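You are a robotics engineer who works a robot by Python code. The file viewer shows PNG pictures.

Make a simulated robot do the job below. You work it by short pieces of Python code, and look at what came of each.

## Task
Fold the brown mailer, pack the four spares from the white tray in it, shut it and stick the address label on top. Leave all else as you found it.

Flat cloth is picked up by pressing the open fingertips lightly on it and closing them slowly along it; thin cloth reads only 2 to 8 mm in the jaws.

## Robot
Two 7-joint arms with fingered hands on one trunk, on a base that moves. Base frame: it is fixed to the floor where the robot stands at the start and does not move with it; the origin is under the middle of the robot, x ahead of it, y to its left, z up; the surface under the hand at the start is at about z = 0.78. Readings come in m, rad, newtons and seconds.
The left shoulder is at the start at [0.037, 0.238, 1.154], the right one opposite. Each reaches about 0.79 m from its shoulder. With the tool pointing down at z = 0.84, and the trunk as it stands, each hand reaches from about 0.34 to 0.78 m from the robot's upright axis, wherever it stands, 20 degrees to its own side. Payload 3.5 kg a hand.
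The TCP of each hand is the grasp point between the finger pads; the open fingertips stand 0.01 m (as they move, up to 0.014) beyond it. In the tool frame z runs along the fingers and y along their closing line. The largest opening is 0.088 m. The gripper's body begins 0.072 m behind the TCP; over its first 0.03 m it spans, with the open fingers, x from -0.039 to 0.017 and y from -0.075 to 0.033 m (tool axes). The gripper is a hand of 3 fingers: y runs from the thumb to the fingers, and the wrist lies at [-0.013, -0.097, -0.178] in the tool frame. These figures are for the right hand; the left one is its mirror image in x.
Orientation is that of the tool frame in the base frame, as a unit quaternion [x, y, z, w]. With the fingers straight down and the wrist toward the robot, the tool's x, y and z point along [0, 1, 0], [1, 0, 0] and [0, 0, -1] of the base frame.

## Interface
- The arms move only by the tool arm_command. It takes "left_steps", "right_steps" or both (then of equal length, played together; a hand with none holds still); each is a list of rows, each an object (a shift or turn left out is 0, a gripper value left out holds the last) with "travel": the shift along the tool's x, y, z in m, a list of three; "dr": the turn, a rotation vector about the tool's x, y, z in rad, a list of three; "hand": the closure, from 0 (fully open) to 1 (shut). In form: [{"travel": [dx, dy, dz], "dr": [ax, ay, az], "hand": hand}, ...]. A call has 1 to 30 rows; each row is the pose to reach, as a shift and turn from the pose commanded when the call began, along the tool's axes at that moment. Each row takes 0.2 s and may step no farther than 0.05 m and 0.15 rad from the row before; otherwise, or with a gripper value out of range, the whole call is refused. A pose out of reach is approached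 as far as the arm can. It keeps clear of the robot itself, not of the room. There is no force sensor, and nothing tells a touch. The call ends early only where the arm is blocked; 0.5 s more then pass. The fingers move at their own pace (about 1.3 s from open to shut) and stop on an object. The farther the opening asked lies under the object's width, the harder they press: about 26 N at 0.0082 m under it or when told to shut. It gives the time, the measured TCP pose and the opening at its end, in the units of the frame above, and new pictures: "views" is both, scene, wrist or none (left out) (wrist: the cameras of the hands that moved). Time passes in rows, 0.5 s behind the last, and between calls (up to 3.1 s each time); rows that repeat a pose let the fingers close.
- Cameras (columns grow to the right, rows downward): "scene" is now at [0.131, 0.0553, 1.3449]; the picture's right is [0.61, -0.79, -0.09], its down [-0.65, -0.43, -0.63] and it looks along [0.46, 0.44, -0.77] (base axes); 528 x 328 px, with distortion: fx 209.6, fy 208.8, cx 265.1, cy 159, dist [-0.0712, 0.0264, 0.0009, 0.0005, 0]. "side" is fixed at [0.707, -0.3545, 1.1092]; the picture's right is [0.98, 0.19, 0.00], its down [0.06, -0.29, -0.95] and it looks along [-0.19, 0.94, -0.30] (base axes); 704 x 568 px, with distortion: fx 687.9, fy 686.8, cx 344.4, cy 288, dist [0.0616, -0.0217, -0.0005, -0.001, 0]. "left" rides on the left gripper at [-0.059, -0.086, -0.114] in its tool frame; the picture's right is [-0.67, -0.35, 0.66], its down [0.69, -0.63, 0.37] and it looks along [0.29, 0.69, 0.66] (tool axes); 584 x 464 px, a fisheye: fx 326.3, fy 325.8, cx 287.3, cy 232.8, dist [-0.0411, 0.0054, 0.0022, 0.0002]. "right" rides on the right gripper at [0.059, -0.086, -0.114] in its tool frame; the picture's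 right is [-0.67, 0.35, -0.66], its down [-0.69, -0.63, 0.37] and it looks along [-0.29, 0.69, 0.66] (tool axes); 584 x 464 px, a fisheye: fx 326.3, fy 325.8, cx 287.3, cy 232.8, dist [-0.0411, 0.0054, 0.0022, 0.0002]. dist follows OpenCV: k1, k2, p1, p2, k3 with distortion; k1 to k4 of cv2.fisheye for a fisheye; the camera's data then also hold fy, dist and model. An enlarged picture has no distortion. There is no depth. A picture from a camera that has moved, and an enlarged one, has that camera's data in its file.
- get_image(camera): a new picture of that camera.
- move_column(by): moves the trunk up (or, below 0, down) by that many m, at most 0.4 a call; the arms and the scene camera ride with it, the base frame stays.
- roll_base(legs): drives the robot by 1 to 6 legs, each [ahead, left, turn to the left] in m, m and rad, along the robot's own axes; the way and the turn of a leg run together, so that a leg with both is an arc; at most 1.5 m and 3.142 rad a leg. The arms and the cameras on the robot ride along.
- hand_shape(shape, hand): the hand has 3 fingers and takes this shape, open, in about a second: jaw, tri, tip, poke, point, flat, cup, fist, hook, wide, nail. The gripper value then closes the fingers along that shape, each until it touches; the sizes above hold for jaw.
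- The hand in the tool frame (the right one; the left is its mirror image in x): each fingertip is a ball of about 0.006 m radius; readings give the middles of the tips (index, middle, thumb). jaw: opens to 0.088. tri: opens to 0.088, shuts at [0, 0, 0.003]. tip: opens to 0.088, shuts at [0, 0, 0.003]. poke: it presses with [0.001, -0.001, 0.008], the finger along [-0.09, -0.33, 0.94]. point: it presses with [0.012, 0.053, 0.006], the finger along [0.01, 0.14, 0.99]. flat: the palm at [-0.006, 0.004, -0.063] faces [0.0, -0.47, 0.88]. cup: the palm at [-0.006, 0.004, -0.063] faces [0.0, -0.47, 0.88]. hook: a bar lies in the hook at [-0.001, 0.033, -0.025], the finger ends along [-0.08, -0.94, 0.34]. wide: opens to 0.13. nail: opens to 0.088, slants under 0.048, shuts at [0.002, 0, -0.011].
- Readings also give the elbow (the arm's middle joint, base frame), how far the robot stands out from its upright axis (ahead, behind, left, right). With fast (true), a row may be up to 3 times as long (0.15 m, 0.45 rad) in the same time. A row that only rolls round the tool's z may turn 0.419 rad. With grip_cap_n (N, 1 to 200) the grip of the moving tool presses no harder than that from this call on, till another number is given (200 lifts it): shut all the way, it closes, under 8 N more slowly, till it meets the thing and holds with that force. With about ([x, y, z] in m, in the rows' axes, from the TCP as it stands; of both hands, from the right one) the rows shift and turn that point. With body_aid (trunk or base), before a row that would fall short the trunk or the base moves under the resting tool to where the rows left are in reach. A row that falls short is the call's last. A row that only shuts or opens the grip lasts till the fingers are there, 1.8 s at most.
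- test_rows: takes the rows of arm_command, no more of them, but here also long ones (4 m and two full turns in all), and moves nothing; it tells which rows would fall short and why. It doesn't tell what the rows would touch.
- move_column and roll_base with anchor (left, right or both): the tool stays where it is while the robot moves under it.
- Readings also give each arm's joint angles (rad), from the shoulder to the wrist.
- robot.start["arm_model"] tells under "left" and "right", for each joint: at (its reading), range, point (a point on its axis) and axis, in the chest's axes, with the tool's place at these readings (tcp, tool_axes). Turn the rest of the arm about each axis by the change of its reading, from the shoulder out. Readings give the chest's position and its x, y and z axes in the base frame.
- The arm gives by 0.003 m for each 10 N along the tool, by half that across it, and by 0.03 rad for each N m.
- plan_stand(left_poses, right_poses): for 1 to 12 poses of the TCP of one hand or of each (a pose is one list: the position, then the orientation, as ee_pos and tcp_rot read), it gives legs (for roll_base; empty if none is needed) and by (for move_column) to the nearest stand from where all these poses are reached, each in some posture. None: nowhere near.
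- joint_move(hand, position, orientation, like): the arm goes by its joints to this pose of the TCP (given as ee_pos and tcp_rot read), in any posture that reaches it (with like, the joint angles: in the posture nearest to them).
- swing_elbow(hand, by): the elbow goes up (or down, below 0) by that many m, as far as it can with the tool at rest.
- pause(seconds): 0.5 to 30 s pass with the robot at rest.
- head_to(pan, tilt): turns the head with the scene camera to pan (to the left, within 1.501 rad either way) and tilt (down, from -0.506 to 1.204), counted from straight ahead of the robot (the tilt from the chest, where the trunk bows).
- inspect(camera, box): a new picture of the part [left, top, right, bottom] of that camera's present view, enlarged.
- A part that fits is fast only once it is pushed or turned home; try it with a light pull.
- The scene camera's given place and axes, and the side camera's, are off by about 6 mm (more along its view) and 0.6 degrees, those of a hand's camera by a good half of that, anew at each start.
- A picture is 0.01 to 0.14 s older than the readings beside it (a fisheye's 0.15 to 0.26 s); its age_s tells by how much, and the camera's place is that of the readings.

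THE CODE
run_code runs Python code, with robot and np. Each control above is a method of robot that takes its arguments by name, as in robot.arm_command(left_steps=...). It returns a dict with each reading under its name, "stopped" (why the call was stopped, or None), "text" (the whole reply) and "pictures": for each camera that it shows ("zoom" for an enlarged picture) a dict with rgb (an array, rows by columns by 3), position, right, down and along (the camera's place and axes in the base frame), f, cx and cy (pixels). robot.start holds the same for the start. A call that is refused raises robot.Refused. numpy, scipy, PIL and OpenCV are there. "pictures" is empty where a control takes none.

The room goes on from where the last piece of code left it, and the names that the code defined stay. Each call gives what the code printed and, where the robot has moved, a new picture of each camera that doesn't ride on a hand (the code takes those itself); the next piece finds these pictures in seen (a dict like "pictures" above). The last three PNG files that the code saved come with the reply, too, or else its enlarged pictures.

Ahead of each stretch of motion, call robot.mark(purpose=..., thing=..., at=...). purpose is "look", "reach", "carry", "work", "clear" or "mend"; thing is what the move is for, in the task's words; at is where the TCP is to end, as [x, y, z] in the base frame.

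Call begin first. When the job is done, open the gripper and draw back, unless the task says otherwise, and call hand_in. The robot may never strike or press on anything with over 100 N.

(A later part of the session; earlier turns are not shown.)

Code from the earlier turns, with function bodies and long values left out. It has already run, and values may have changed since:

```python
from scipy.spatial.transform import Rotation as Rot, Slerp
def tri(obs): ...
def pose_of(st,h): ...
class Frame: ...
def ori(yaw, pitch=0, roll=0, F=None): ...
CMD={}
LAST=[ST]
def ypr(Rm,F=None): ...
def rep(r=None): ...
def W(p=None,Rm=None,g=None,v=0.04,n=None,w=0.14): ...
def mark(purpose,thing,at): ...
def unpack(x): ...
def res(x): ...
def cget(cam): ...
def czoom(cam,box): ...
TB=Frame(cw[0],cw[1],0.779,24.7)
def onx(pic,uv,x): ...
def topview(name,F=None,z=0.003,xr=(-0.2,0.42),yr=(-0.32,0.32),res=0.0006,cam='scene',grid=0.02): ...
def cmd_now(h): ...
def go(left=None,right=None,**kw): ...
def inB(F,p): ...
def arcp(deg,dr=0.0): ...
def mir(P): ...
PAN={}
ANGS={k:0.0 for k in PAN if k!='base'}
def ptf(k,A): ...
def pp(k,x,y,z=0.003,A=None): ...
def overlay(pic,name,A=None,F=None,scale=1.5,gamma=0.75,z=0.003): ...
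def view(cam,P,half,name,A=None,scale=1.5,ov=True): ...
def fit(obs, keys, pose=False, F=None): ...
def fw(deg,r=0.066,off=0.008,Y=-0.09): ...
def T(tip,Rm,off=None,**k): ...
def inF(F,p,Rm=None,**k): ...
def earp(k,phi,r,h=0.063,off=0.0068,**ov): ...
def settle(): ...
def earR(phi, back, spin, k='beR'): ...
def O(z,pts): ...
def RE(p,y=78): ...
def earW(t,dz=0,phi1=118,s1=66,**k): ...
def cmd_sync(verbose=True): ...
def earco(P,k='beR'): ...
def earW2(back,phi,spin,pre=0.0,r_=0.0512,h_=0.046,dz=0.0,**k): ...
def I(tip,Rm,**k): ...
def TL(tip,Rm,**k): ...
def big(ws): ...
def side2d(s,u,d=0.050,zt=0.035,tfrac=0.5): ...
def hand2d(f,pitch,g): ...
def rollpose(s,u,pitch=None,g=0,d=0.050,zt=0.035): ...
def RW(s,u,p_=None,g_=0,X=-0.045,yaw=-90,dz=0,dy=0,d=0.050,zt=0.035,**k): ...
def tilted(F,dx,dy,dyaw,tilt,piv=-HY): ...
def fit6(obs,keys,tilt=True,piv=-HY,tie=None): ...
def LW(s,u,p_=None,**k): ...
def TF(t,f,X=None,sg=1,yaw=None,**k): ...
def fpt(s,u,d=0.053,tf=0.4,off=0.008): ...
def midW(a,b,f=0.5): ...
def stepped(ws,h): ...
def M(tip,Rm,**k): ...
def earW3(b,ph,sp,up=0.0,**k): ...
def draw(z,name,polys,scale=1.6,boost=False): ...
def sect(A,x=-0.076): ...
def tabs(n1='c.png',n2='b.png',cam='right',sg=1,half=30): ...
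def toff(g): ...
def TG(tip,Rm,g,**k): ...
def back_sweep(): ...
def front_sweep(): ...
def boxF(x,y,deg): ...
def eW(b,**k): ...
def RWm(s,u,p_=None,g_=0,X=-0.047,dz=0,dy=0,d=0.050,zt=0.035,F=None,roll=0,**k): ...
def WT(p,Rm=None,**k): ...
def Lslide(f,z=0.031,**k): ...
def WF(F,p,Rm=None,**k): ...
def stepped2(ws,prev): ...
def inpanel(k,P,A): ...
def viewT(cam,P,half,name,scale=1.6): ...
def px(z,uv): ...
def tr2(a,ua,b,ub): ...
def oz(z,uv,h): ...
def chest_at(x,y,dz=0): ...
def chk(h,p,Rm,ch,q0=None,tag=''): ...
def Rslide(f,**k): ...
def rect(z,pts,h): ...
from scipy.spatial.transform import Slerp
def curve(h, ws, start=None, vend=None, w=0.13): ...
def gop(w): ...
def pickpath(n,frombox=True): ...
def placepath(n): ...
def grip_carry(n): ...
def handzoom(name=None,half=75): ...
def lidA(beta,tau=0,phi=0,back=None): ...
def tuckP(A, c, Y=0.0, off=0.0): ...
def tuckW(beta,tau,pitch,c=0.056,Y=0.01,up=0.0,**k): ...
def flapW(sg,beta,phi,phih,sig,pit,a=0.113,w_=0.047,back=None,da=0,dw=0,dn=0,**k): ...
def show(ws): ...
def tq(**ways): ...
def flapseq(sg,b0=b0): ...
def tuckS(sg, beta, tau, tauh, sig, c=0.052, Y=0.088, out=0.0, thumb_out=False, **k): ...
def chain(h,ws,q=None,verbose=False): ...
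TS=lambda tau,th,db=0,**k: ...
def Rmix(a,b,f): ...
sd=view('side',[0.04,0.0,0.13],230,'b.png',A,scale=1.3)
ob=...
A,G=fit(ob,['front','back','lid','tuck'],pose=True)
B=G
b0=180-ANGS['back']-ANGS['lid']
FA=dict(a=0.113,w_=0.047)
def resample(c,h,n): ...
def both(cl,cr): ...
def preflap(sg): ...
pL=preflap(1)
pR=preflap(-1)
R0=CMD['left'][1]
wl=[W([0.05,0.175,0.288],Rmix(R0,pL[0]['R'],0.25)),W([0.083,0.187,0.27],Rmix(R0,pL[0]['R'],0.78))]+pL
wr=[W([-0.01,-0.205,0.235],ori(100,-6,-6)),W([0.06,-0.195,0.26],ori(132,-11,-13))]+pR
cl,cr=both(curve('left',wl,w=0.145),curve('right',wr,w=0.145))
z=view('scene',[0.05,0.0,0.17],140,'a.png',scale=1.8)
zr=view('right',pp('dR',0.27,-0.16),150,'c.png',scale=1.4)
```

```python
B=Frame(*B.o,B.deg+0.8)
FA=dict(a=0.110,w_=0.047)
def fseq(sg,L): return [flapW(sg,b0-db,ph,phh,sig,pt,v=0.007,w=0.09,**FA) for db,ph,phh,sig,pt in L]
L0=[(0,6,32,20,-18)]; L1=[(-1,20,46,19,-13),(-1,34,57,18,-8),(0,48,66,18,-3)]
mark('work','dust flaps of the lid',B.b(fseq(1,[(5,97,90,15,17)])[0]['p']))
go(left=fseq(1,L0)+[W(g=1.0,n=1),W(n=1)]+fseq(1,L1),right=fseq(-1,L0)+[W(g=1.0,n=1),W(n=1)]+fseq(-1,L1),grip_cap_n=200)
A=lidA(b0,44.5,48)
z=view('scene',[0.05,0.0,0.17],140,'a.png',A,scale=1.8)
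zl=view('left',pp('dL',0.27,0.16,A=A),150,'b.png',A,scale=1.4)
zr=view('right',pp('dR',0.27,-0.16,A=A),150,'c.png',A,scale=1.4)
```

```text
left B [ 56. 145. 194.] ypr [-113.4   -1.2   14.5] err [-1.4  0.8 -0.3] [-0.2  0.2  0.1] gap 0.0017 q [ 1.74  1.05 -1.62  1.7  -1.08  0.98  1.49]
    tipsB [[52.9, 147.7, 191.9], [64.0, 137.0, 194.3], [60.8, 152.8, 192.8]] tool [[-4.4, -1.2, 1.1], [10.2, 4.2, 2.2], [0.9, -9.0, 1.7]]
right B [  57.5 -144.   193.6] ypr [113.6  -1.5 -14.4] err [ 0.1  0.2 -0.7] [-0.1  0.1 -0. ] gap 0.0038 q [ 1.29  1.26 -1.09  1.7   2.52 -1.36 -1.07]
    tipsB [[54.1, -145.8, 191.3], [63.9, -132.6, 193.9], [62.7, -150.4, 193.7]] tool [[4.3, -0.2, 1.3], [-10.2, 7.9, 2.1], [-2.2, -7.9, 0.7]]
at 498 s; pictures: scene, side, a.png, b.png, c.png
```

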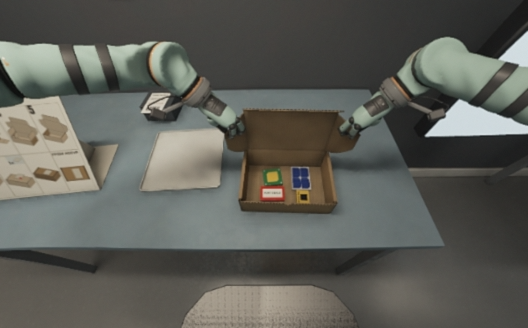

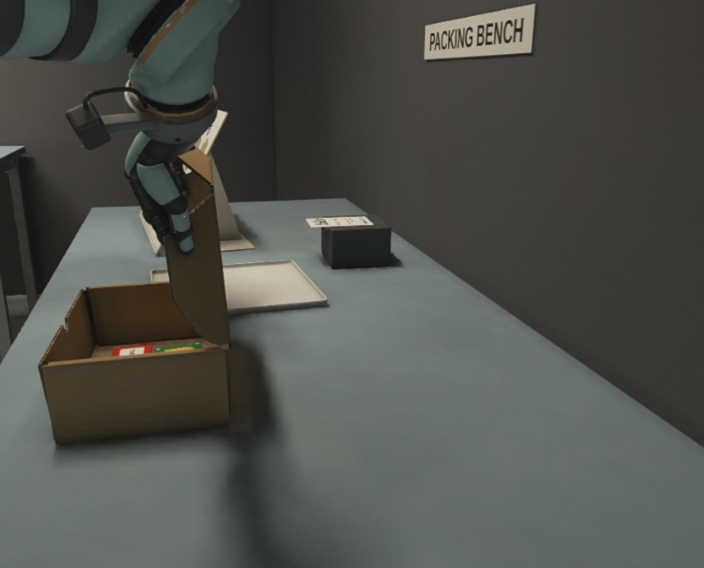

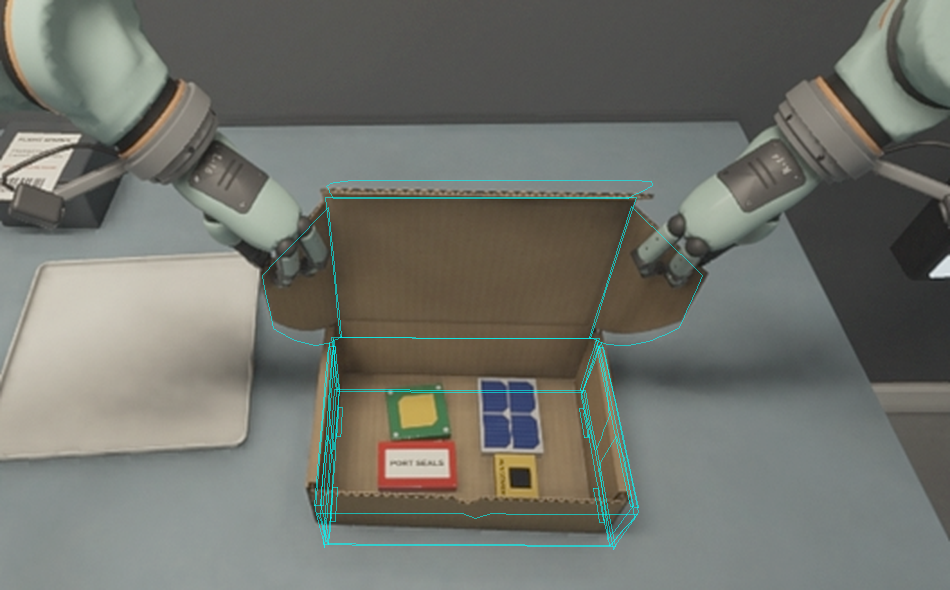

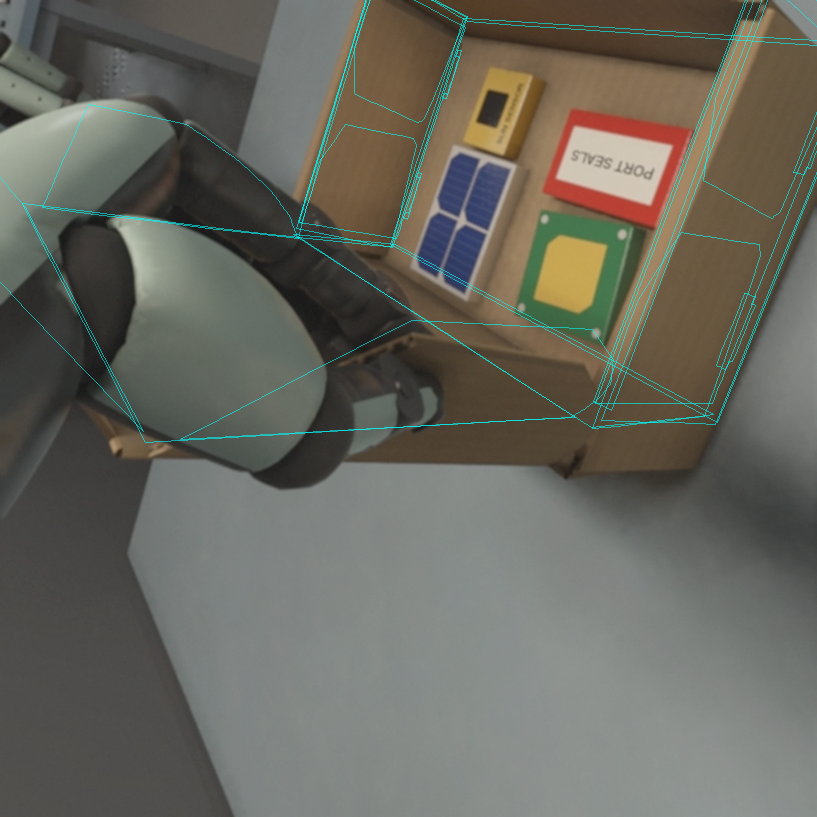

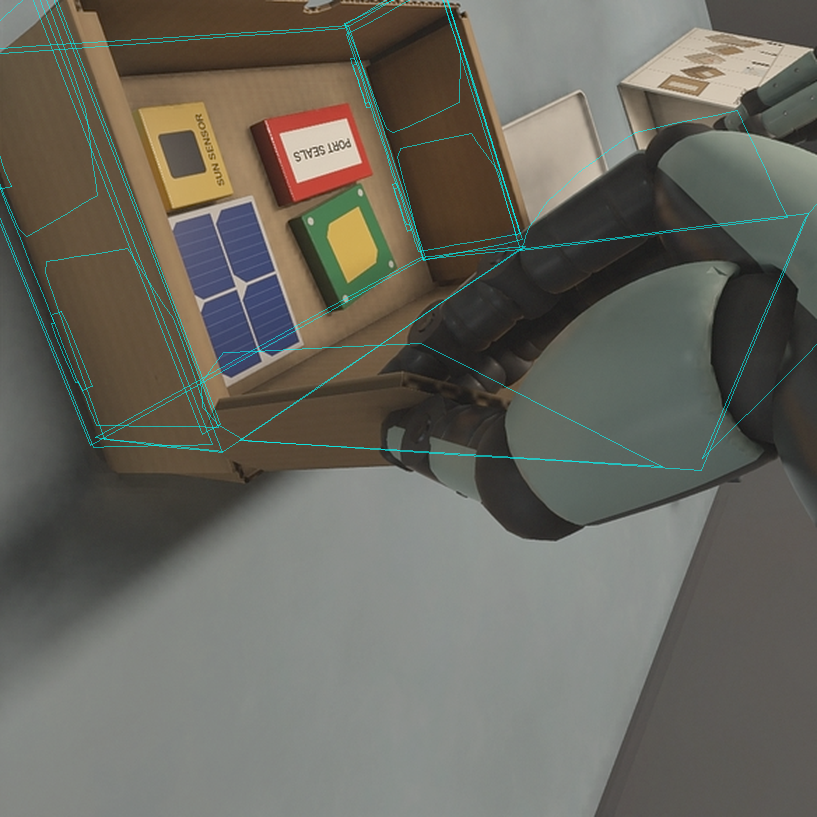

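```python
ANGS.update(dL=48,dR=48,lid=8)
sd=view('side',[0.03,-0.05,0.1],230,'c.png',scale=1.3,ov=False)
ob=O(z,[(310,492,'front',-0.1565,0.12,0.0015),(627,499,'front',-0.1565,-0.12,0.0015),(607,532,'base',-0.0805,-0.125,0),(318,522,'base',-0.0805,0.125,0),(261,274,'dL',0.2803,0.1804,0.0015),(707,274,'dR',0.2803,-0.1804,0.0015),(652,196,'tuck',0.383,-0.086,0.0015),(332,191,'tuck',0.383,0.086,0.0015)])
ob+=O(zl,[(412,336,'dL',0.2803,0.1804,0.0015),(583,364,'dL',0.2244,0.1804,0.0015),(696,470,'base',0.0805,0.125,0),(568,478,'back',0.157,0.12,0.0),(118,452,'lid',0.311,0.1125,0.0015)])
ob+=O(zr,[(403,378,'dR',0.2803,-0.1804,0.0015),(218,403,'dR',0.2244,-0.1804,0.0015),(113,473,'base',0.0805,-0.125,0),(246,482,'back',0.157,-0.12,0.0)])
A,G=fit(ob,['back','lid','dL','dR'],pose=True); print(180-A['back']-A['lid'])
r=LAST[0]
for h,k in (('left','dL'),('right','dR')):
    p,Q=pose_of(r,h); t=p+np.array(r[h+'_fingertips'])@Q.as_matrix().T
    print(h,[np.round(inpanel(k,G.b(x),A)*1000-[157,112.5*(1 if h=='left' else -1),1.5],1).tolist() for x in list(t)+[p+Q.as_matrix()[:,2]*0.003]])
overlay(sd,'c.png',A,F=G,scale=1.3); overlay(z,'a.png',A,F=G,scale=1.8)
```

```text
fit {'back': np.float64(87.8), 'lid': np.float64(3.4), 'dL': np.float64(53.1), 'dR': np.float64(41.8)} pose [17.3  2.7 -1.5] res [  2.   -1.2   0.    0.    0.4   1.1  -0.2   1.7   2.8   0.8  -0.7   0.5
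 -12.4  -3.7  11.3  -3.5   2.3   1.1   1.6  -2.    7.3   2.7   3.4   0.3
  14.8   7.   -2.5   0.6  -3.9  -2.1  -9.8   6.7  -5.7   3. ]
88.88870296419705
left [[113.2, 58.5, 2.1], [115.4, 43.1, 3.5], [113.9, 55.4, -6.8], [112.3, 53.6, 2.0]]
right [[112.4, -51.9, 5.8], [114.9, -35.6, 7.6], [114.6, -49.3, -3.7], [111.8, -47.7, 4.1]]
at 498 s; pictures: c.png, a.png
```

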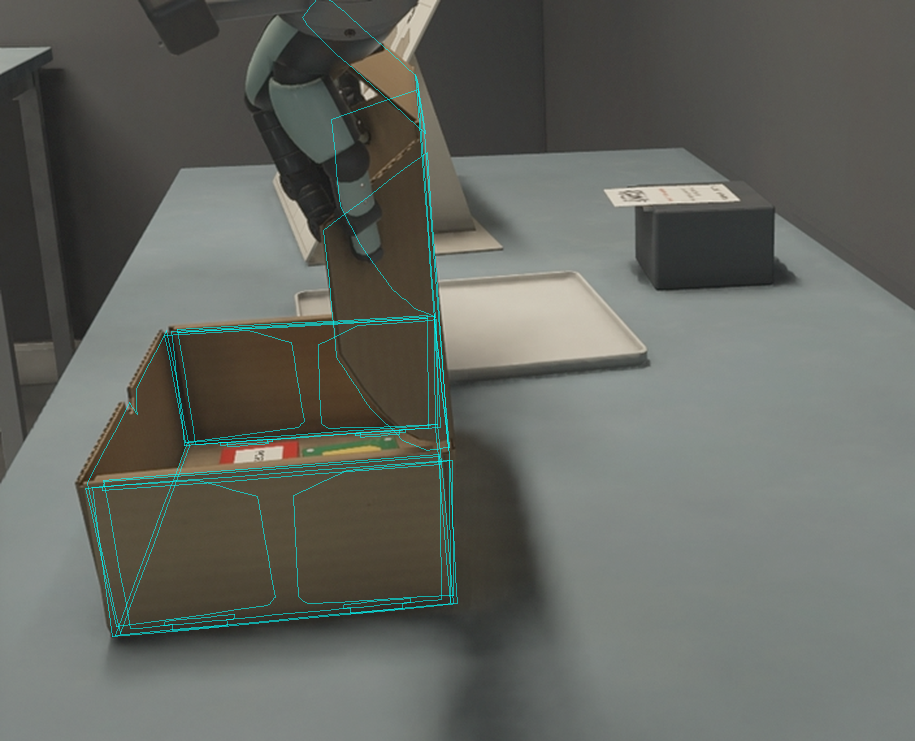

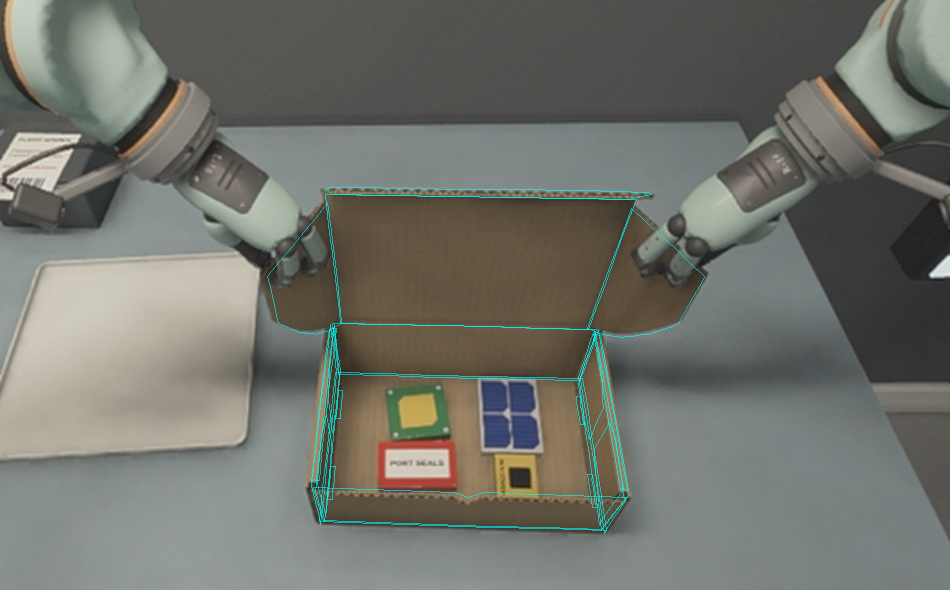

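```python
import time
B_old=B
A_fit=dict(A); G_fit=G
c=G.w([-0.0015,0,0]); B=Frame(*c,G.deg)
ANGS.update(back=A['back'],lid=A['lid'],dL=A['dL'],dR=A['dR'])
z1=view('side',[0,0,0.12],150,'/tmp/a.png',scale=1.5)
z2=view('scene',[0,0,0.1],80,'/tmp/b.png',scale=1.8)
rep()
print(TB.b(B.o),B.deg-TB.deg)
```

```text
left B [ 36.4 143.3 194. ] ypr [-111.8   -1.2   14.5] err [-1.4  0.8 -0.3] [-0.2  0.1  0.1] gap 0.0017 q [ 1.74  1.05 -1.62  1.7  -1.08  0.98  1.49]
    tipsB [[33.2, 145.9, 191.9], [44.6, 135.6, 194.3], [40.9, 151.3, 192.8]] tool [[-4.4, -1.2, 1.1], [10.2, 4.2, 2.2], [0.9, -9.0, 1.7]]
right B [  45.6 -145.5  193.6] ypr [115.1  -1.5 -14.4] err [ 0.   0.2 -0.7] [-0.1  0.1 -0. ] gap 0.0038 q [ 1.29  1.26 -1.09  1.7   2.52 -1.36 -1.07]
    tipsB [[42.3, -147.4, 191.3], [51.8, -134.0, 193.9], [51.0, -151.7, 193.7]] tool [[4.3, -0.2, 1.3], [-10.2, 7.9, 2.1], [-2.2, -7.9, 0.7]]
[0.17962604 0.40857181 0.        ] -2.322406592702478
at 498 s; pictures: a.png, b.png
```

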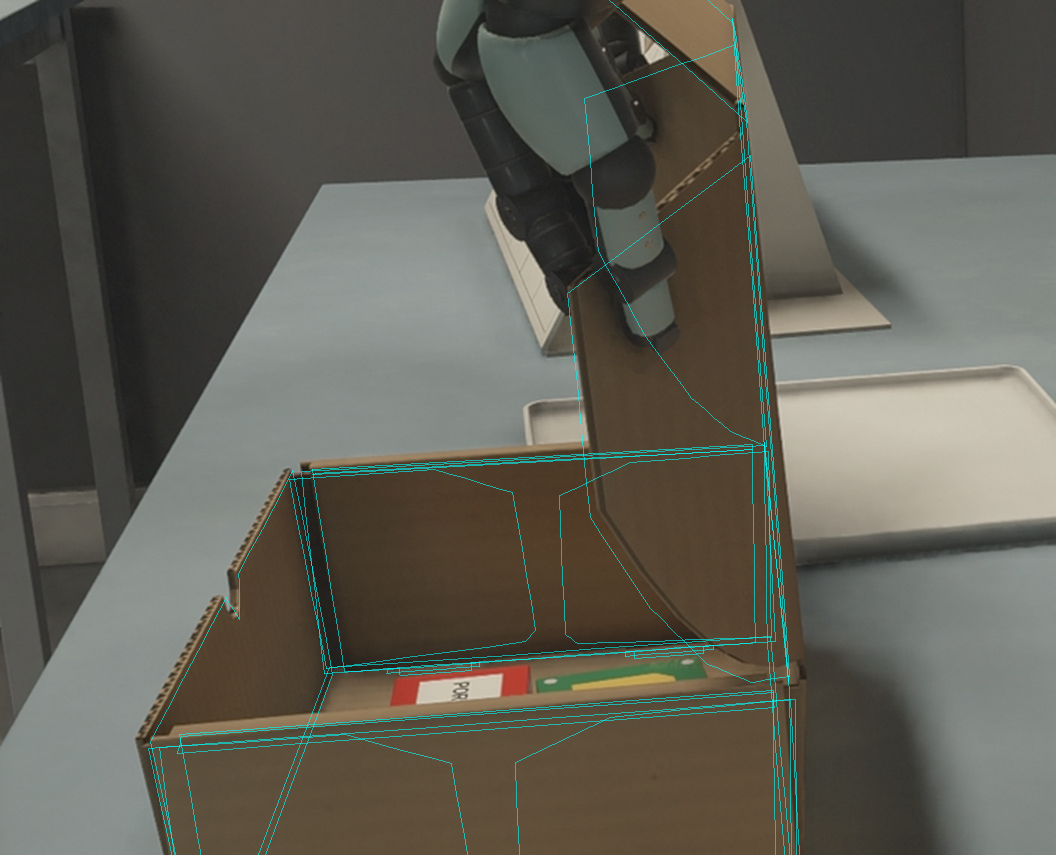

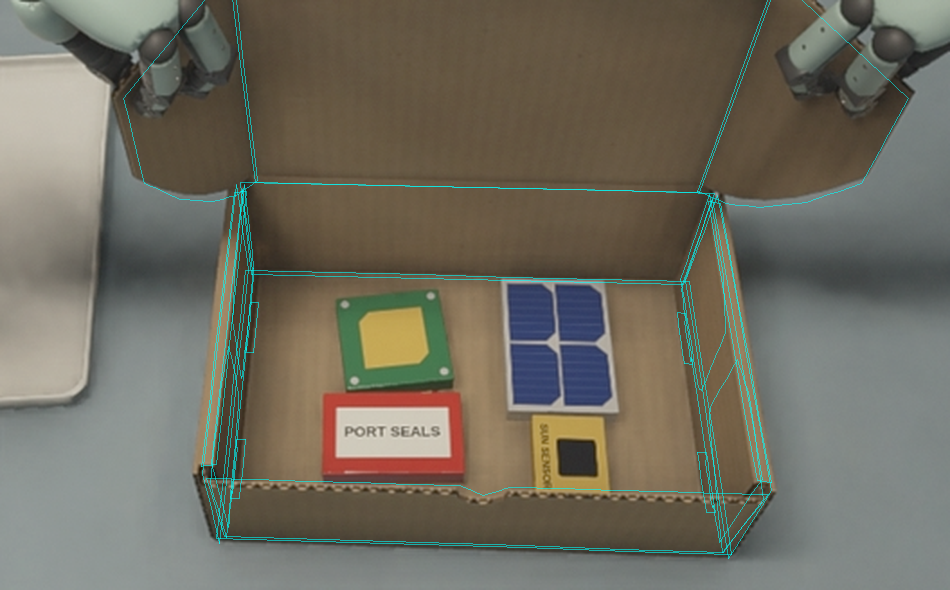

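```python
def pinch_state(sg,A_=None,meas=False):
    A_=A_ or ANGS; h='left' if sg>0 else 'right'; key='dL' if sg>0 else 'dR'
    if meas: p,Q=pose_of(LAST[0],h); Q=Q.as_matrix()
    else: p,Q=CMD[h][0],CMD[h][1]
    P=B.b(p+Q@np.array([0,0,0.003])); Rk,t=ptf(key,A_)
    o=pp(key,0.157,sg*0.1125,0.0015,A_); ea,ew,n=Rk[:,0],sg*Rk[:,1],Rk[:,2]
    d=P-o; Qb=B.R.T@Q; x,y,z=Qb.T
    loc=lambda v:np.round([v@ea,v@ew,v@n],3)
    return np.array([d@ea,d@ew,d@n]),loc(x),loc(y),loc(z)
for sg in (1,-1):
    print(pinch_state(sg)); print(pinch_state(sg,meas=True)[0])
beta0=180-ANGS['back']-ANGS['lid']; print(beta0)
for sg,h in ((1,'left'),(-1,'right')):
    st=pinch_state(sg)[0]
    for phh in (44,48,52,56):
        w_=flapW(sg,beta0,ANGS['dL' if sg>0 else 'dR'],phh,17,0,a=st[0],w_=st[1])
        print(h,phh,np.round(B.b(w_['p'])*1000,1),ypr(w_['R']),np.round(np.degrees(B.R.T@Rot.from_matrix(w_['R']@CMD[h][1].T).as_rotvec()),1))
```

```text
(array([0.11261788, 0.05079903, 0.00082483]), array([ 0.234, -0.939, -0.251]), array([-0.017, -0.262,  0.965]), array([-0.972, -0.221, -0.077]))
[0.11230241 0.05241179 0.00107523]
(array([0.11246786, 0.04681782, 0.00292826]), array([-0.234,  0.893,  0.383]), array([-0.016, -0.398,  0.917]), array([-0.972, -0.209, -0.107]))
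[0.11172335 0.046675   0.00301945]
88.88870296419705
left 44 [ 38.4 143.6 194.3] [-136.3   -0.8   17.8] [ -2.3  -2.4 -24.4]
left 48 [ 38.4 143.6 194.3] [-132.2   -0.8   17.8] [ -2.3  -2.5 -20.4]
left 52 [ 38.3 143.5 194.3] [-128.2   -0.7   17.9] [ -2.3  -2.5 -16.4]
left 56 [ 38.3 143.5 194.3] [-124.2   -0.7   17.9] [ -2.2  -2.6 -12.4]
right 44 [  47.8 -148.   194.3] [136.3  -0.8 -17.8] [ 2.3 -2.3 21.3]
right 48 [  47.8 -148.   194.3] [132.2  -0.8 -17.8] [ 2.3 -2.4 17.3]
right 52 [  47.7 -147.9  194.3] [128.2  -0.7 -17.9] [ 2.3 -2.5 13.3]
right 56 [  47.7 -147.9  194.3] [124.2  -0.7 -17.9] [ 2.3 -2.6  9.3]
at 498 s; pictures: none, as the robot has not moved
```

```python
FP={1:dict(a=0.1124,w_=0.0515),-1:dict(a=0.1122,w_=0.047)}
def fs(sg,L,v=0.007): return [flapW(sg,be,ph,phh,sig,pt,v=v,w=0.09,dn=dn,**FP[sg]) for be,ph,phh,sig,pt,dn in L]
LL=[(88.7,67,73,14.5,4,0.0005),(88.3,83,82,14.5,11,0.0)]
LR=[(88.7,63,71,14.5,4,0.002),(88.3,83,82,14.5,11,0.001)]
cl,cr=both(curve('left',fs(1,LL),w=0.09),curve('right',fs(-1,LR),w=0.09))
print(len(cl),tq(left=cl,right=cr))
for c_ in (cl,cr): print([np.round(B.b(x['p'])*1000).astype(int).tolist() for x in c_])
mark('work','dust flaps of the mailer',B.b(cl[-1]['p']))
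r=go(left=cl,right=cr); rep()
ANGS.update(dL=83,dR=83)
z1=view('side',[0,0,0.14],170,'/tmp/a.png',scale=1.5)
z2=view('scene',[0,0,0.12],90,'/tmp/b.png',scale=1.8)
```

```text
5 every row is in reach
[[35, 138, 194], [32, 134, 194], [30, 129, 194], [28, 125, 193], [27, 119, 193]]
[[41, -141, 194], [37, -136, 194], [35, -130, 194], [33, -124, 193], [31, -118, 193]]
left B [ 25.4 122.7 195.6] ypr [-98.2  10.7  15.9] err [-1.3  3.2  2.3] [ 0.1  0.3 -0.1] gap 0.0014 q [ 1.63  1.12 -1.55  1.83 -0.98  0.69  1.7 ]
    tipsB [[20.5, 122.1, 192.8], [34.6, 119.0, 196.8], [25.5, 129.5, 192.9]] tool [[-5.4, 1.0, 1.6], [9.6, 2.0, 1.9], [-1.6, -7.1, 1.0]]
right B [  30.6 -117.8  193. ] ypr [ 98.1  10.7 -16.1] err [-0.5  0.1 -0.2] [-0.   0.1  0. ] gap 0.0035 q [ 1.15  1.33 -1.01  1.87  2.44 -1.   -1.  ]
    tipsB [[27.2, -116.0, 190.5], [39.4, -109.8, 196.3], [31.8, -123.6, 190.6]] tool [[3.6, 1.9, 1.9], [-10.4, 6.6, 0.8], [0.3, -6.3, 1.3]]
left B [ 25.4 122.7 195.6] ypr [-98.2  10.7  15.9] err [-1.3  3.2  2.3] [ 0.1  0.3 -0.1] gap 0.0014 q [ 1.63  1.12 -1.55  1.83 -0.98  0.69  1.7 ]
    tipsB [[20.5, 122.1, 192.8], [34.6, 119.0, 196.8], [25.5, 129.5, 192.9]] tool [[-5.4, 1.0, 1.6], [9.6, 2.0, 1.9], [-1.6, -7.1, 1.0]]
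right B [  30.6 -117.8  193. ] ypr [ 98.1  10.7 -16.1] err [-0.5  0.1 -0.2] [-0.   0.1  0. ] gap 0.0035 q [ 1.15  1.33 -1.01  1.87  2.44 -1.   -1.  ]
    tipsB [[27.2, -116.0, 190.5], [39.4, -109.8, 196.3], [31.8, -123.6, 190.6]] tool [[3.6, 1.9, 1.9], [-10.4, 6.6, 0.8], [0.3, -6.3, 1.3]]
at 500 s; pictures: scene, side, a.png, b.png
```

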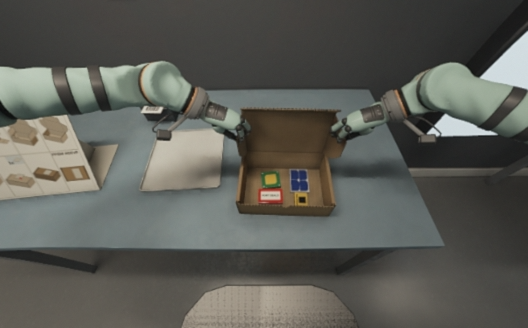

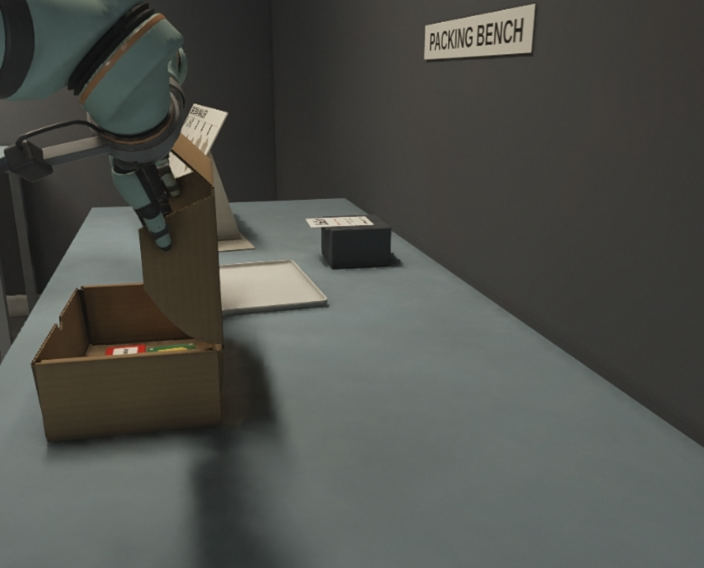

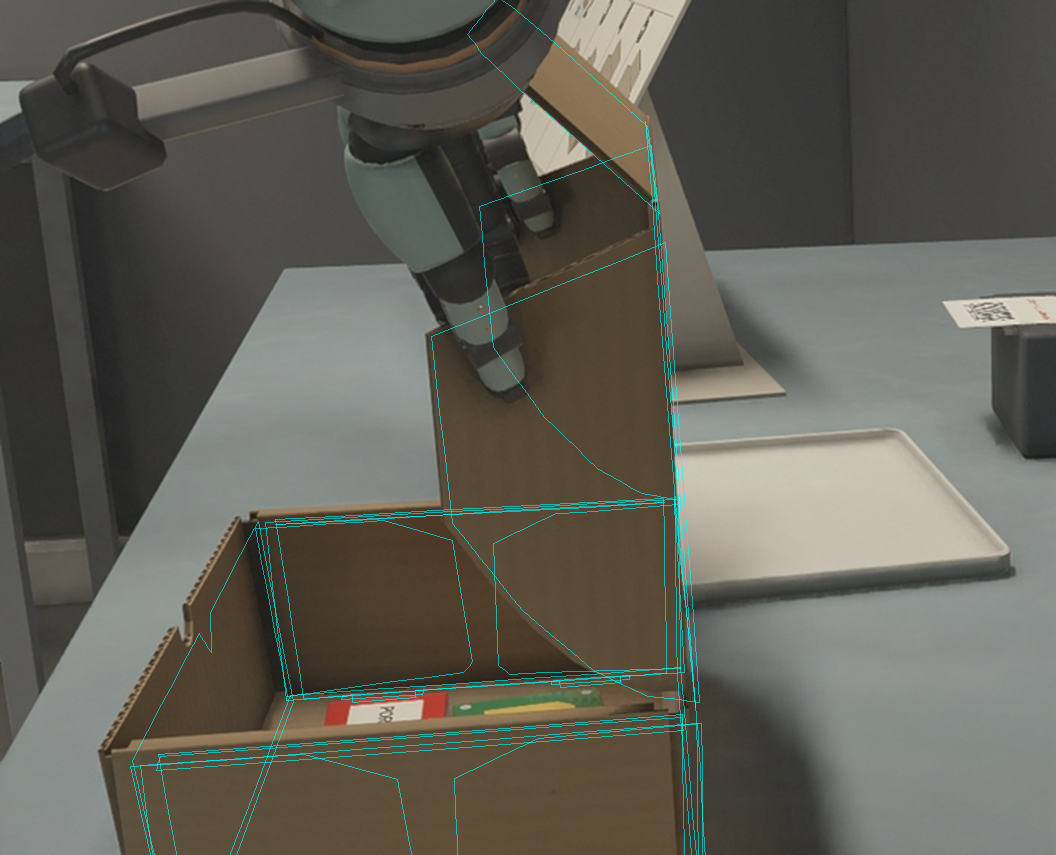

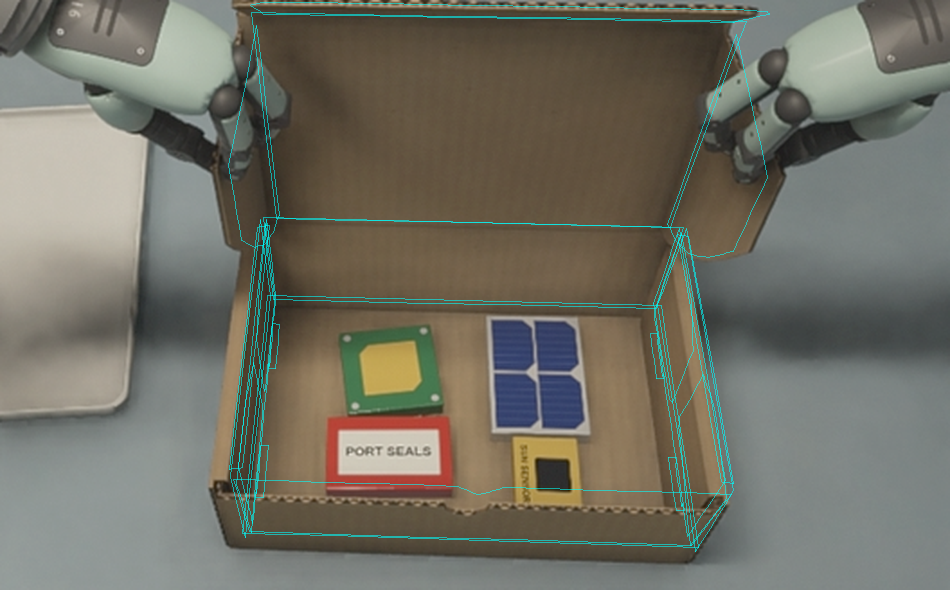

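```python
for k in ('base','front','back','lid','tuck','dL','dR','sR','tR'): print(k,PAN[k]['poly'])
z1=view('side',[0,0,0.12],190,'/tmp/a.png',scale=1.6,ov=False)
z2=view('scene',[0,0,0.12],95,'/tmp/b.png',scale=2.0,ov=False)
rep()
```

```text
base [(-0.0788, -0.1235), (0.0788, -0.1235), (0.0788, 0.1235), (-0.0788, 0.1235)]
front [(-0.0788, -0.12), (-0.0788, 0.12), (-0.1565, 0.12), (-0.1565, 0.011), (-0.1455, 0), (-0.1565, -0.011), (-0.1565, -0.12)]
back [(0.0788, -0.12), (0.0788, 0.12), (0.157, 0.12), (0.157, -0.12)]
lid [(0.157, -0.1125), (0.157, 0.1125), (0.311, 0.1125), (0.311, -0.1125)]
tuck [(0.311, -0.107), (0.311, 0.107), (0.363, 0.106), (0.377, 0.1), (0.383, 0.086), (0.383, -0.086), (0.377, -0.1), (0.363, -0.106)]
dL [(0.158, 0.1125), (0.162, 0.128), (0.173, 0.144), (0.195, 0.163), (0.2244, 0.1804), (0.2803, 0.1804), (0.302, 0.1125)]
dR [(0.158, -0.1125), (0.162, -0.128), (0.173, -0.144), (0.195, -0.163), (0.2244, -0.1804), (0.2803, -0.1804), (0.302, -0.1125)]
sR [(-0.0805, -0.1235), (0.0805, -0.1235), (0.0805, -0.2), (-0.0805, -0.2)]
tR [(-0.076, -0.2), (0.076, -0.2), (0.076, -0.2068), (-0.076, -0.2068)]
left B [ 25.4 122.7 195.6] ypr [-98.2  10.7  15.9] err [-1.3  3.2  2.3] [ 0.1  0.3 -0.1] gap 0.0014 q [ 1.63  1.12 -1.55  1.83 -0.98  0.69  1.7 ]
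    tipsB [[20.5, 122.1, 192.8], [34.6, 119.0, 196.8], [25.5, 129.5, 192.9]] tool [[-5.4, 1.0, 1.6], [9.6, 2.0, 1.9], [-1.6, -7.1, 1.0]]
right B [  30.6 -117.8  193. ] ypr [ 98.1  10.7 -16.1] err [-0.5  0.1 -0.2] [-0.   0.1  0. ] gap 0.0035 q [ 1.15  1.33 -1.01  1.87  2.44 -1.   -1.  ]
    tipsB [[27.2, -116.0, 190.5], [39.4, -109.8, 196.3], [31.8, -123.6, 190.6]] tool [[3.6, 1.9, 1.9], [-10.4, 6.6, 0.8], [0.3, -6.3, 1.3]]
at 500 s; pictures: a.png, b.png
```

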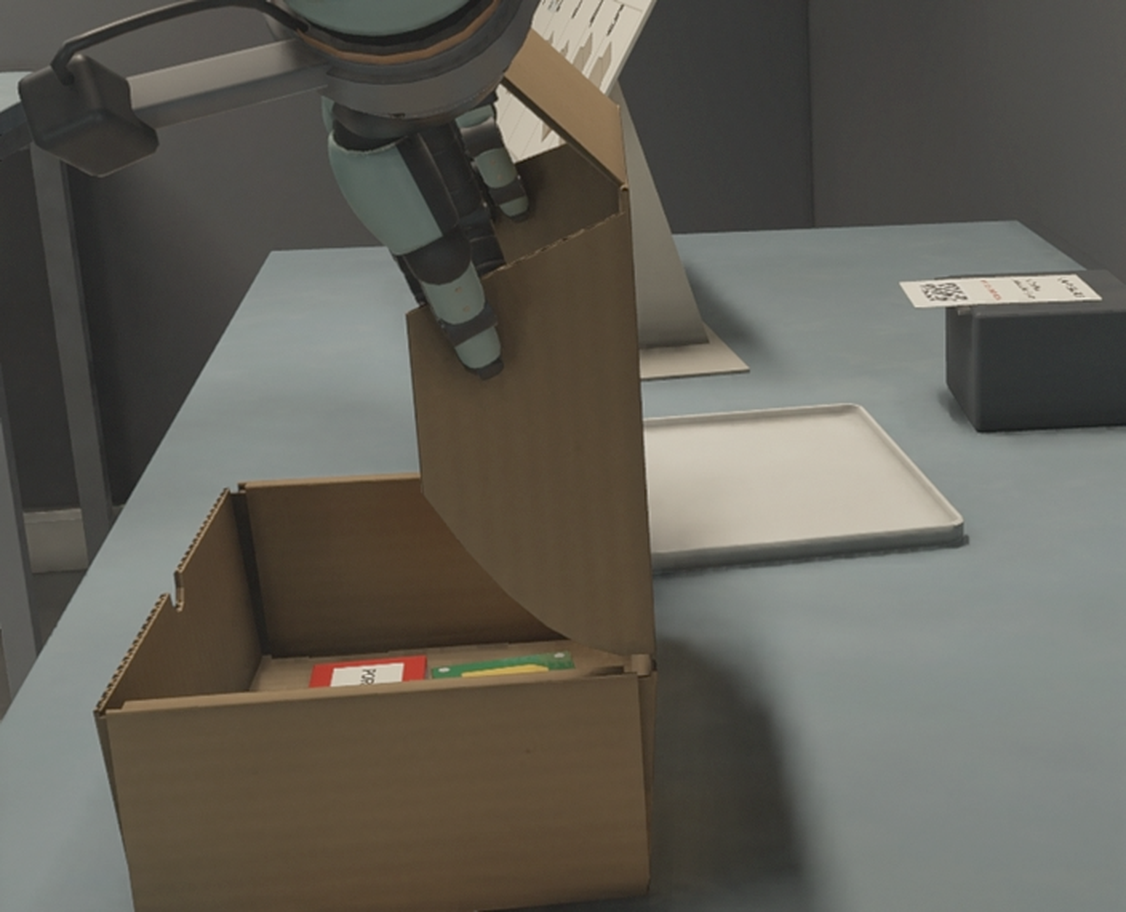

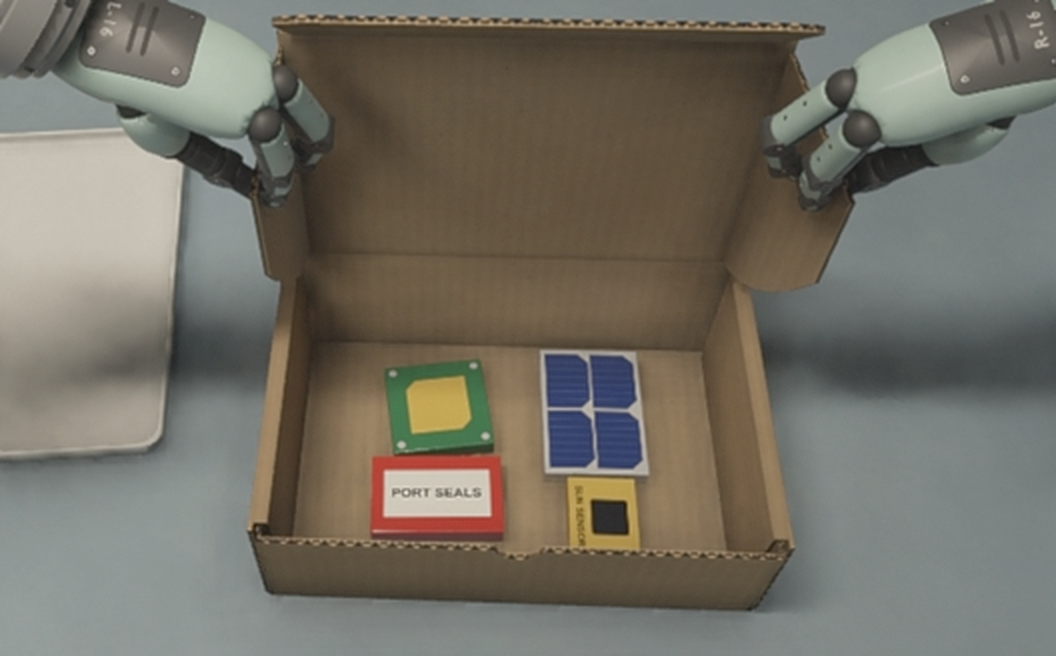

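```python
obs=[(z2,(268,592),'front',-0.0788,0.12,0),(z2,(756,609),'front',-0.0788,-0.12,0),(z2,(521,558),'front',-0.1455,0,0.0015),(z2,(250,533),'front',-0.1565,0.12,0),(z2,(793,551),'front',-0.1565,-0.12,0),
(z2,(316,341),'base',0.0755,0.115,0.003),(z2,(704,351),'base',0.0755,-0.115,0.003),
(z2,(819,283),'dR',0.2244,-0.1804,0.0015),(z2,(854,200),'dR',0.2803,-0.1804,0.0015),(z2,(267,276),'dL',0.2244,0.1804,0.0015),(z2,(252,195),'dL',0.2803,0.1804,0.0015),
(z1,(407,314),'dR',0.2803,-0.1804,0),(z1,(423,493),'dR',0.2244,-0.1804,0),(z1,(625,213),'dR',0.302,-0.1125,0),(z1,(625,186),'lid',0.311,-0.1125,0.0015),(z1,(619,104),'lid',0.311,0.1125,0.0015),
(z1,(97,711),'front',-0.1565,-0.12,0.0015),(z1,(227,489),'front',-0.1565,0.12,0.0015),(z1,(648,891),'base',0.0788,-0.1235,0.0),(z1,(648,656),'back',0.157,-0.12,0.0015)]
A,G=fit(obs,['back','lid','dL','dR','front'],pose=True)
overlay(z1,'/tmp/a.png',A,F=G,scale=1.6); overlay(z2,'/tmp/b.png',A,F=G,scale=2.0)
```

```text
fit {'back': np.float64(88.0), 'lid': np.float64(1.3), 'dL': np.float64(85.1), 'dR': np.float64(71.9), 'front': np.float64(85.7)} pose [-6.9  7.4 -0.1] res [ 3.   1.1 -6.7  0.3 -2.7 -1.5  2.4  4.4 -4.8  3.7 -2.9  0.8 -2.8  0.9
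 -1.4  0.2 -0.3  0.7 -0.1 -0.3  0.2 -0.7  1.5  0.2 -0.   1.8  1.8  7.1
 -0.   5.2 -2.5  3.   2.7  1.6  0.7 -0.3  1.4  3.9 -1.4  9.6]
at 500 s; pictures: a.png, b.png
```

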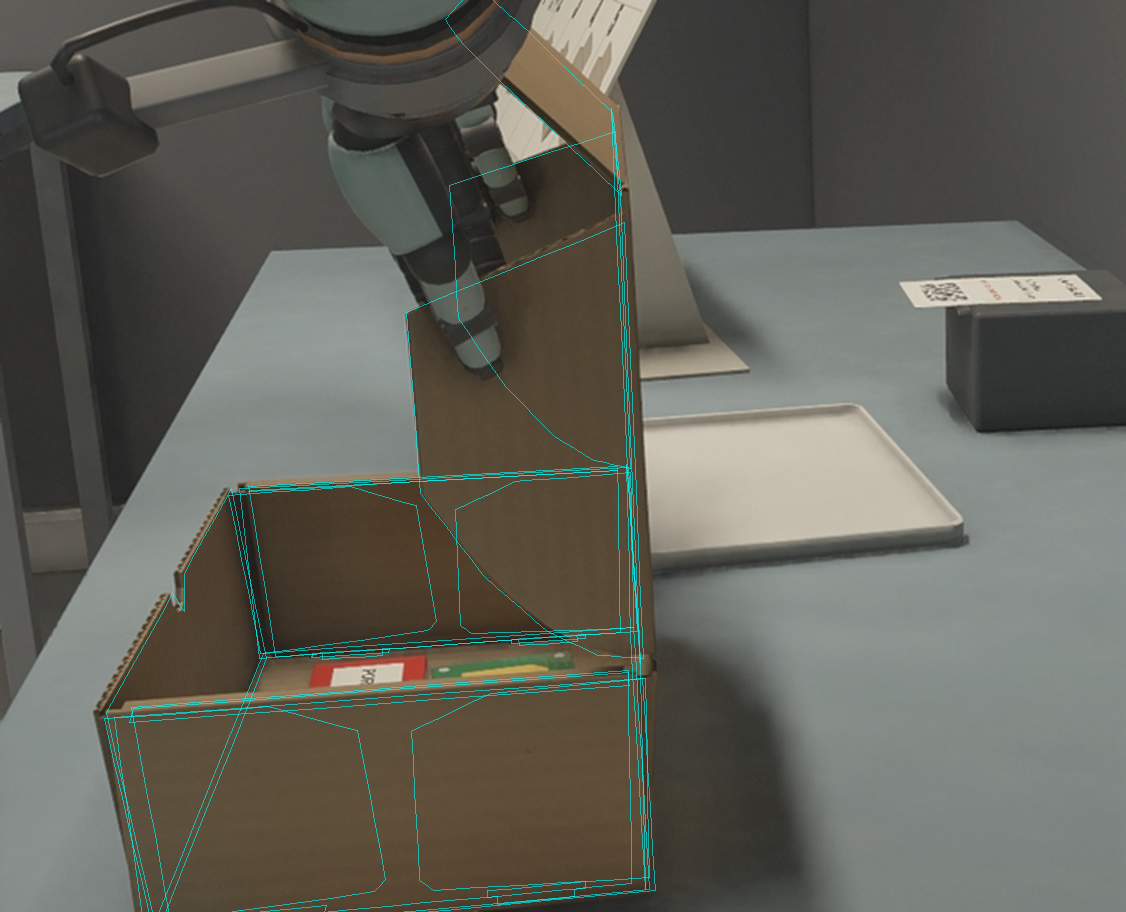

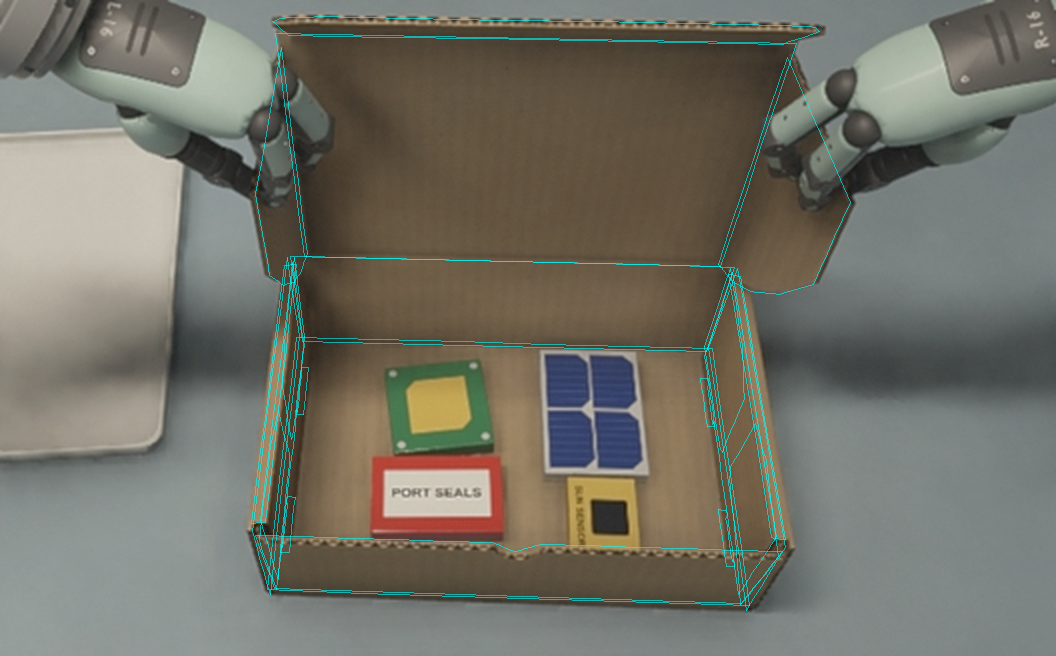

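```python
B=G; ANGS.update({k:A[k] for k in ('back','lid','dL','dR','front')})
for sg in (1,-1):
    print(pinch_state(sg)); print(pinch_state(sg,meas=True)[0])
FP={sg:dict(a=float(pinch_state(sg)[0][0]),w_=float(pinch_state(sg)[0][1])) for sg in (1,-1)}
print(FP)
def fs(sg,L,v=0.007): return [flapW(sg,be,ph,phh,sig,pt,v=v,w=0.09,dn=dn,back=bk,**FP[sg]) for be,ph,phh,sig,pt,dn,bk in L]
LL=[(89.5,92,86,15,14,0.002,88),(86,99,89,15,18,0.002,88.5),(78,99,89,14,20,0.002,89),(68,99,89,13,20,0.002,89.5)]
LR=[(89.5,87,88,15,14,0.0015,88),(86,99,93,15,18,0.0015,88.5),(78,99,93,14,20,0.0015,89),(68,99,92,13,20,0.0015,89.5)]
cl,cr=both(curve('left',fs(1,LL),w=0.09),curve('right',fs(-1,LR),w=0.09))
print(len(cl),tq(left=cl,right=cr))
for h,c_ in (('left',cl),('right',cr)): print(np.round(B.b(CMD[h][0])*1000,1),ypr(CMD[h][1]),[(np.round(B.b(x['p'])*1000).astype(int).tolist(),ypr(x['R']).tolist()) for x in c_])
```

```text
(array([0.11018538, 0.04864656, 0.00524679]), array([ 0.291, -0.955,  0.052]), array([0.177, 0.107, 0.978]), array([-0.94 , -0.276,  0.2  ]))
[0.11245893 0.05024897 0.00215892]
(array([0.11017755, 0.04571528, 0.00223442]), array([-0.291,  0.942,  0.165]), array([ 0.177, -0.116,  0.977]), array([-0.94 , -0.314,  0.133]))
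[0.10993556 0.04615466 0.00248089]
{1: {'a': 0.11018538227832121, 'w_': 0.0486465622679315}, -1: {'a': 0.11017754910167228, 'w_': 0.04571527644093126}}
10 every row is in reach
[ 33.4 112.1 193.3] [-98.   10.8  16.2] [([31, 110, 192], [-94.6, 13.6, 15.9]), ([28, 106, 191], [-92.5, 16.0, 17.4]), ([24, 104, 188], [-91.4, 17.7, 19.5]), ([19, 104, 186], [-91.1, 18.6, 21.6]), ([14, 104, 183], [-91.1, 19.2, 23.8]), ([9, 104, 180], [-91.1, 19.6, 26.0]), ([5, 104, 177], [-91.1, 19.7, 28.2]), ([1, 104, 174], [-91.1, 19.7, 30.5]), ([-4, 104, 170], [-91.2, 19.6, 32.7]), ([-8, 104, 166], [-91.2, 19.5, 35.0])]
[  38.2 -125.3  193.2] [ 98.2  10.8 -16.2] [([36, -119, 193], [94.9, 12.5, -15.9]), ([34, -113, 192], [91.7, 14.2, -15.7]), ([30, -107, 191], [89.1, 16.4, -17.6]), ([26, -105, 189], [86.9, 18.4, -19.5]), ([21, -105, 186], [86.9, 19.3, -22.1]), ([15, -105, 183], [86.8, 20.2, -24.6]), ([10, -105, 179], [86.9, 20.7, -27.1]), ([5, -105, 175], [87.1, 20.8, -29.7]), ([0, -105, 172], [87.4, 20.9, -32.4]), ([-5, -105, 167], [87.6, 20.9, -35.0])]
at 500 s; pictures: scene, side
```

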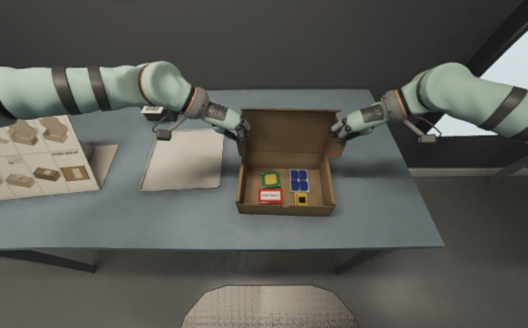

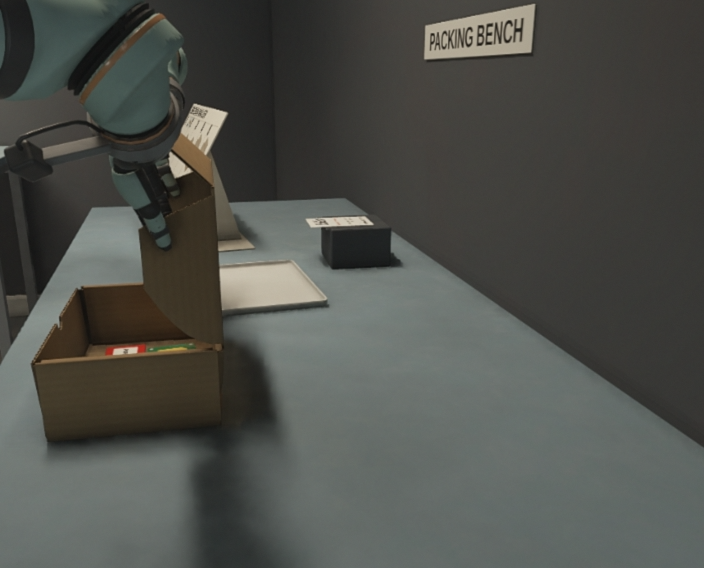

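```python
LL=[(89.5,92,86,15,14,0.004,88),(86,99,89,15,18,0.0035,88.5),(76,99,89,14,20,0.0035,89)]
LR=[(89.5,87,88,15,14,0.0015,88),(86,99,93,15,18,0.0015,88.5),(76,99,93,14,20,0.0015,89)]
cl,cr=both(curve('left',fs(1,LL),w=0.09),curve('right',fs(-1,LR),w=0.09))
mark('work','lid and dust flaps of the mailer',B.b(cl[-1]['p']))
r=go(left=cl,right=cr)
ANGS.update(lidA(76,ANGS['tuck'],99,89))
z1=view('side',[0,0,0.12],190,'/tmp/a.png',scale=1.6)
z2=view('scene',[0,0,0.12],95,'/tmp/b.png',scale=2.0)
```

```text
left B [  5.5 104.1 178.2] ypr [-91.1  19.6  27.9] err [-0.6  1.7  0.6] [0.1 0.1 0. ] gap 0.0029 q [ 1.51  1.21 -1.57  2.07 -1.03  0.23  1.78]
    tipsB [[0.9, 101.4, 174.4], [13.0, 101.3, 180.9], [4.9, 111.1, 175.0]] tool [[-5.8, 2.2, 2.1], [7.9, 2.1, 2.0], [-2.1, -7.4, 0.0]]
right B [   7.8 -104.9  178.7] ypr [ 86.8  20.7 -27.8] err [-0.7  0.   0.5] [-0.1  0.2  0.1] gap 0.0035 q [ 0.92  1.43 -0.97  2.15  2.12 -0.44 -1.12]
    tipsB [[4.3, -101.0, 174.8], [15.5, -100.0, 184.1], [6.7, -110.3, 174.6]] tool [[5.1, 2.8, 2.9], [-9.0, 5.4, 0.6], [2.6, -6.3, 1.1]]
at 502 s; pictures: scene, side, a.png, b.png
```

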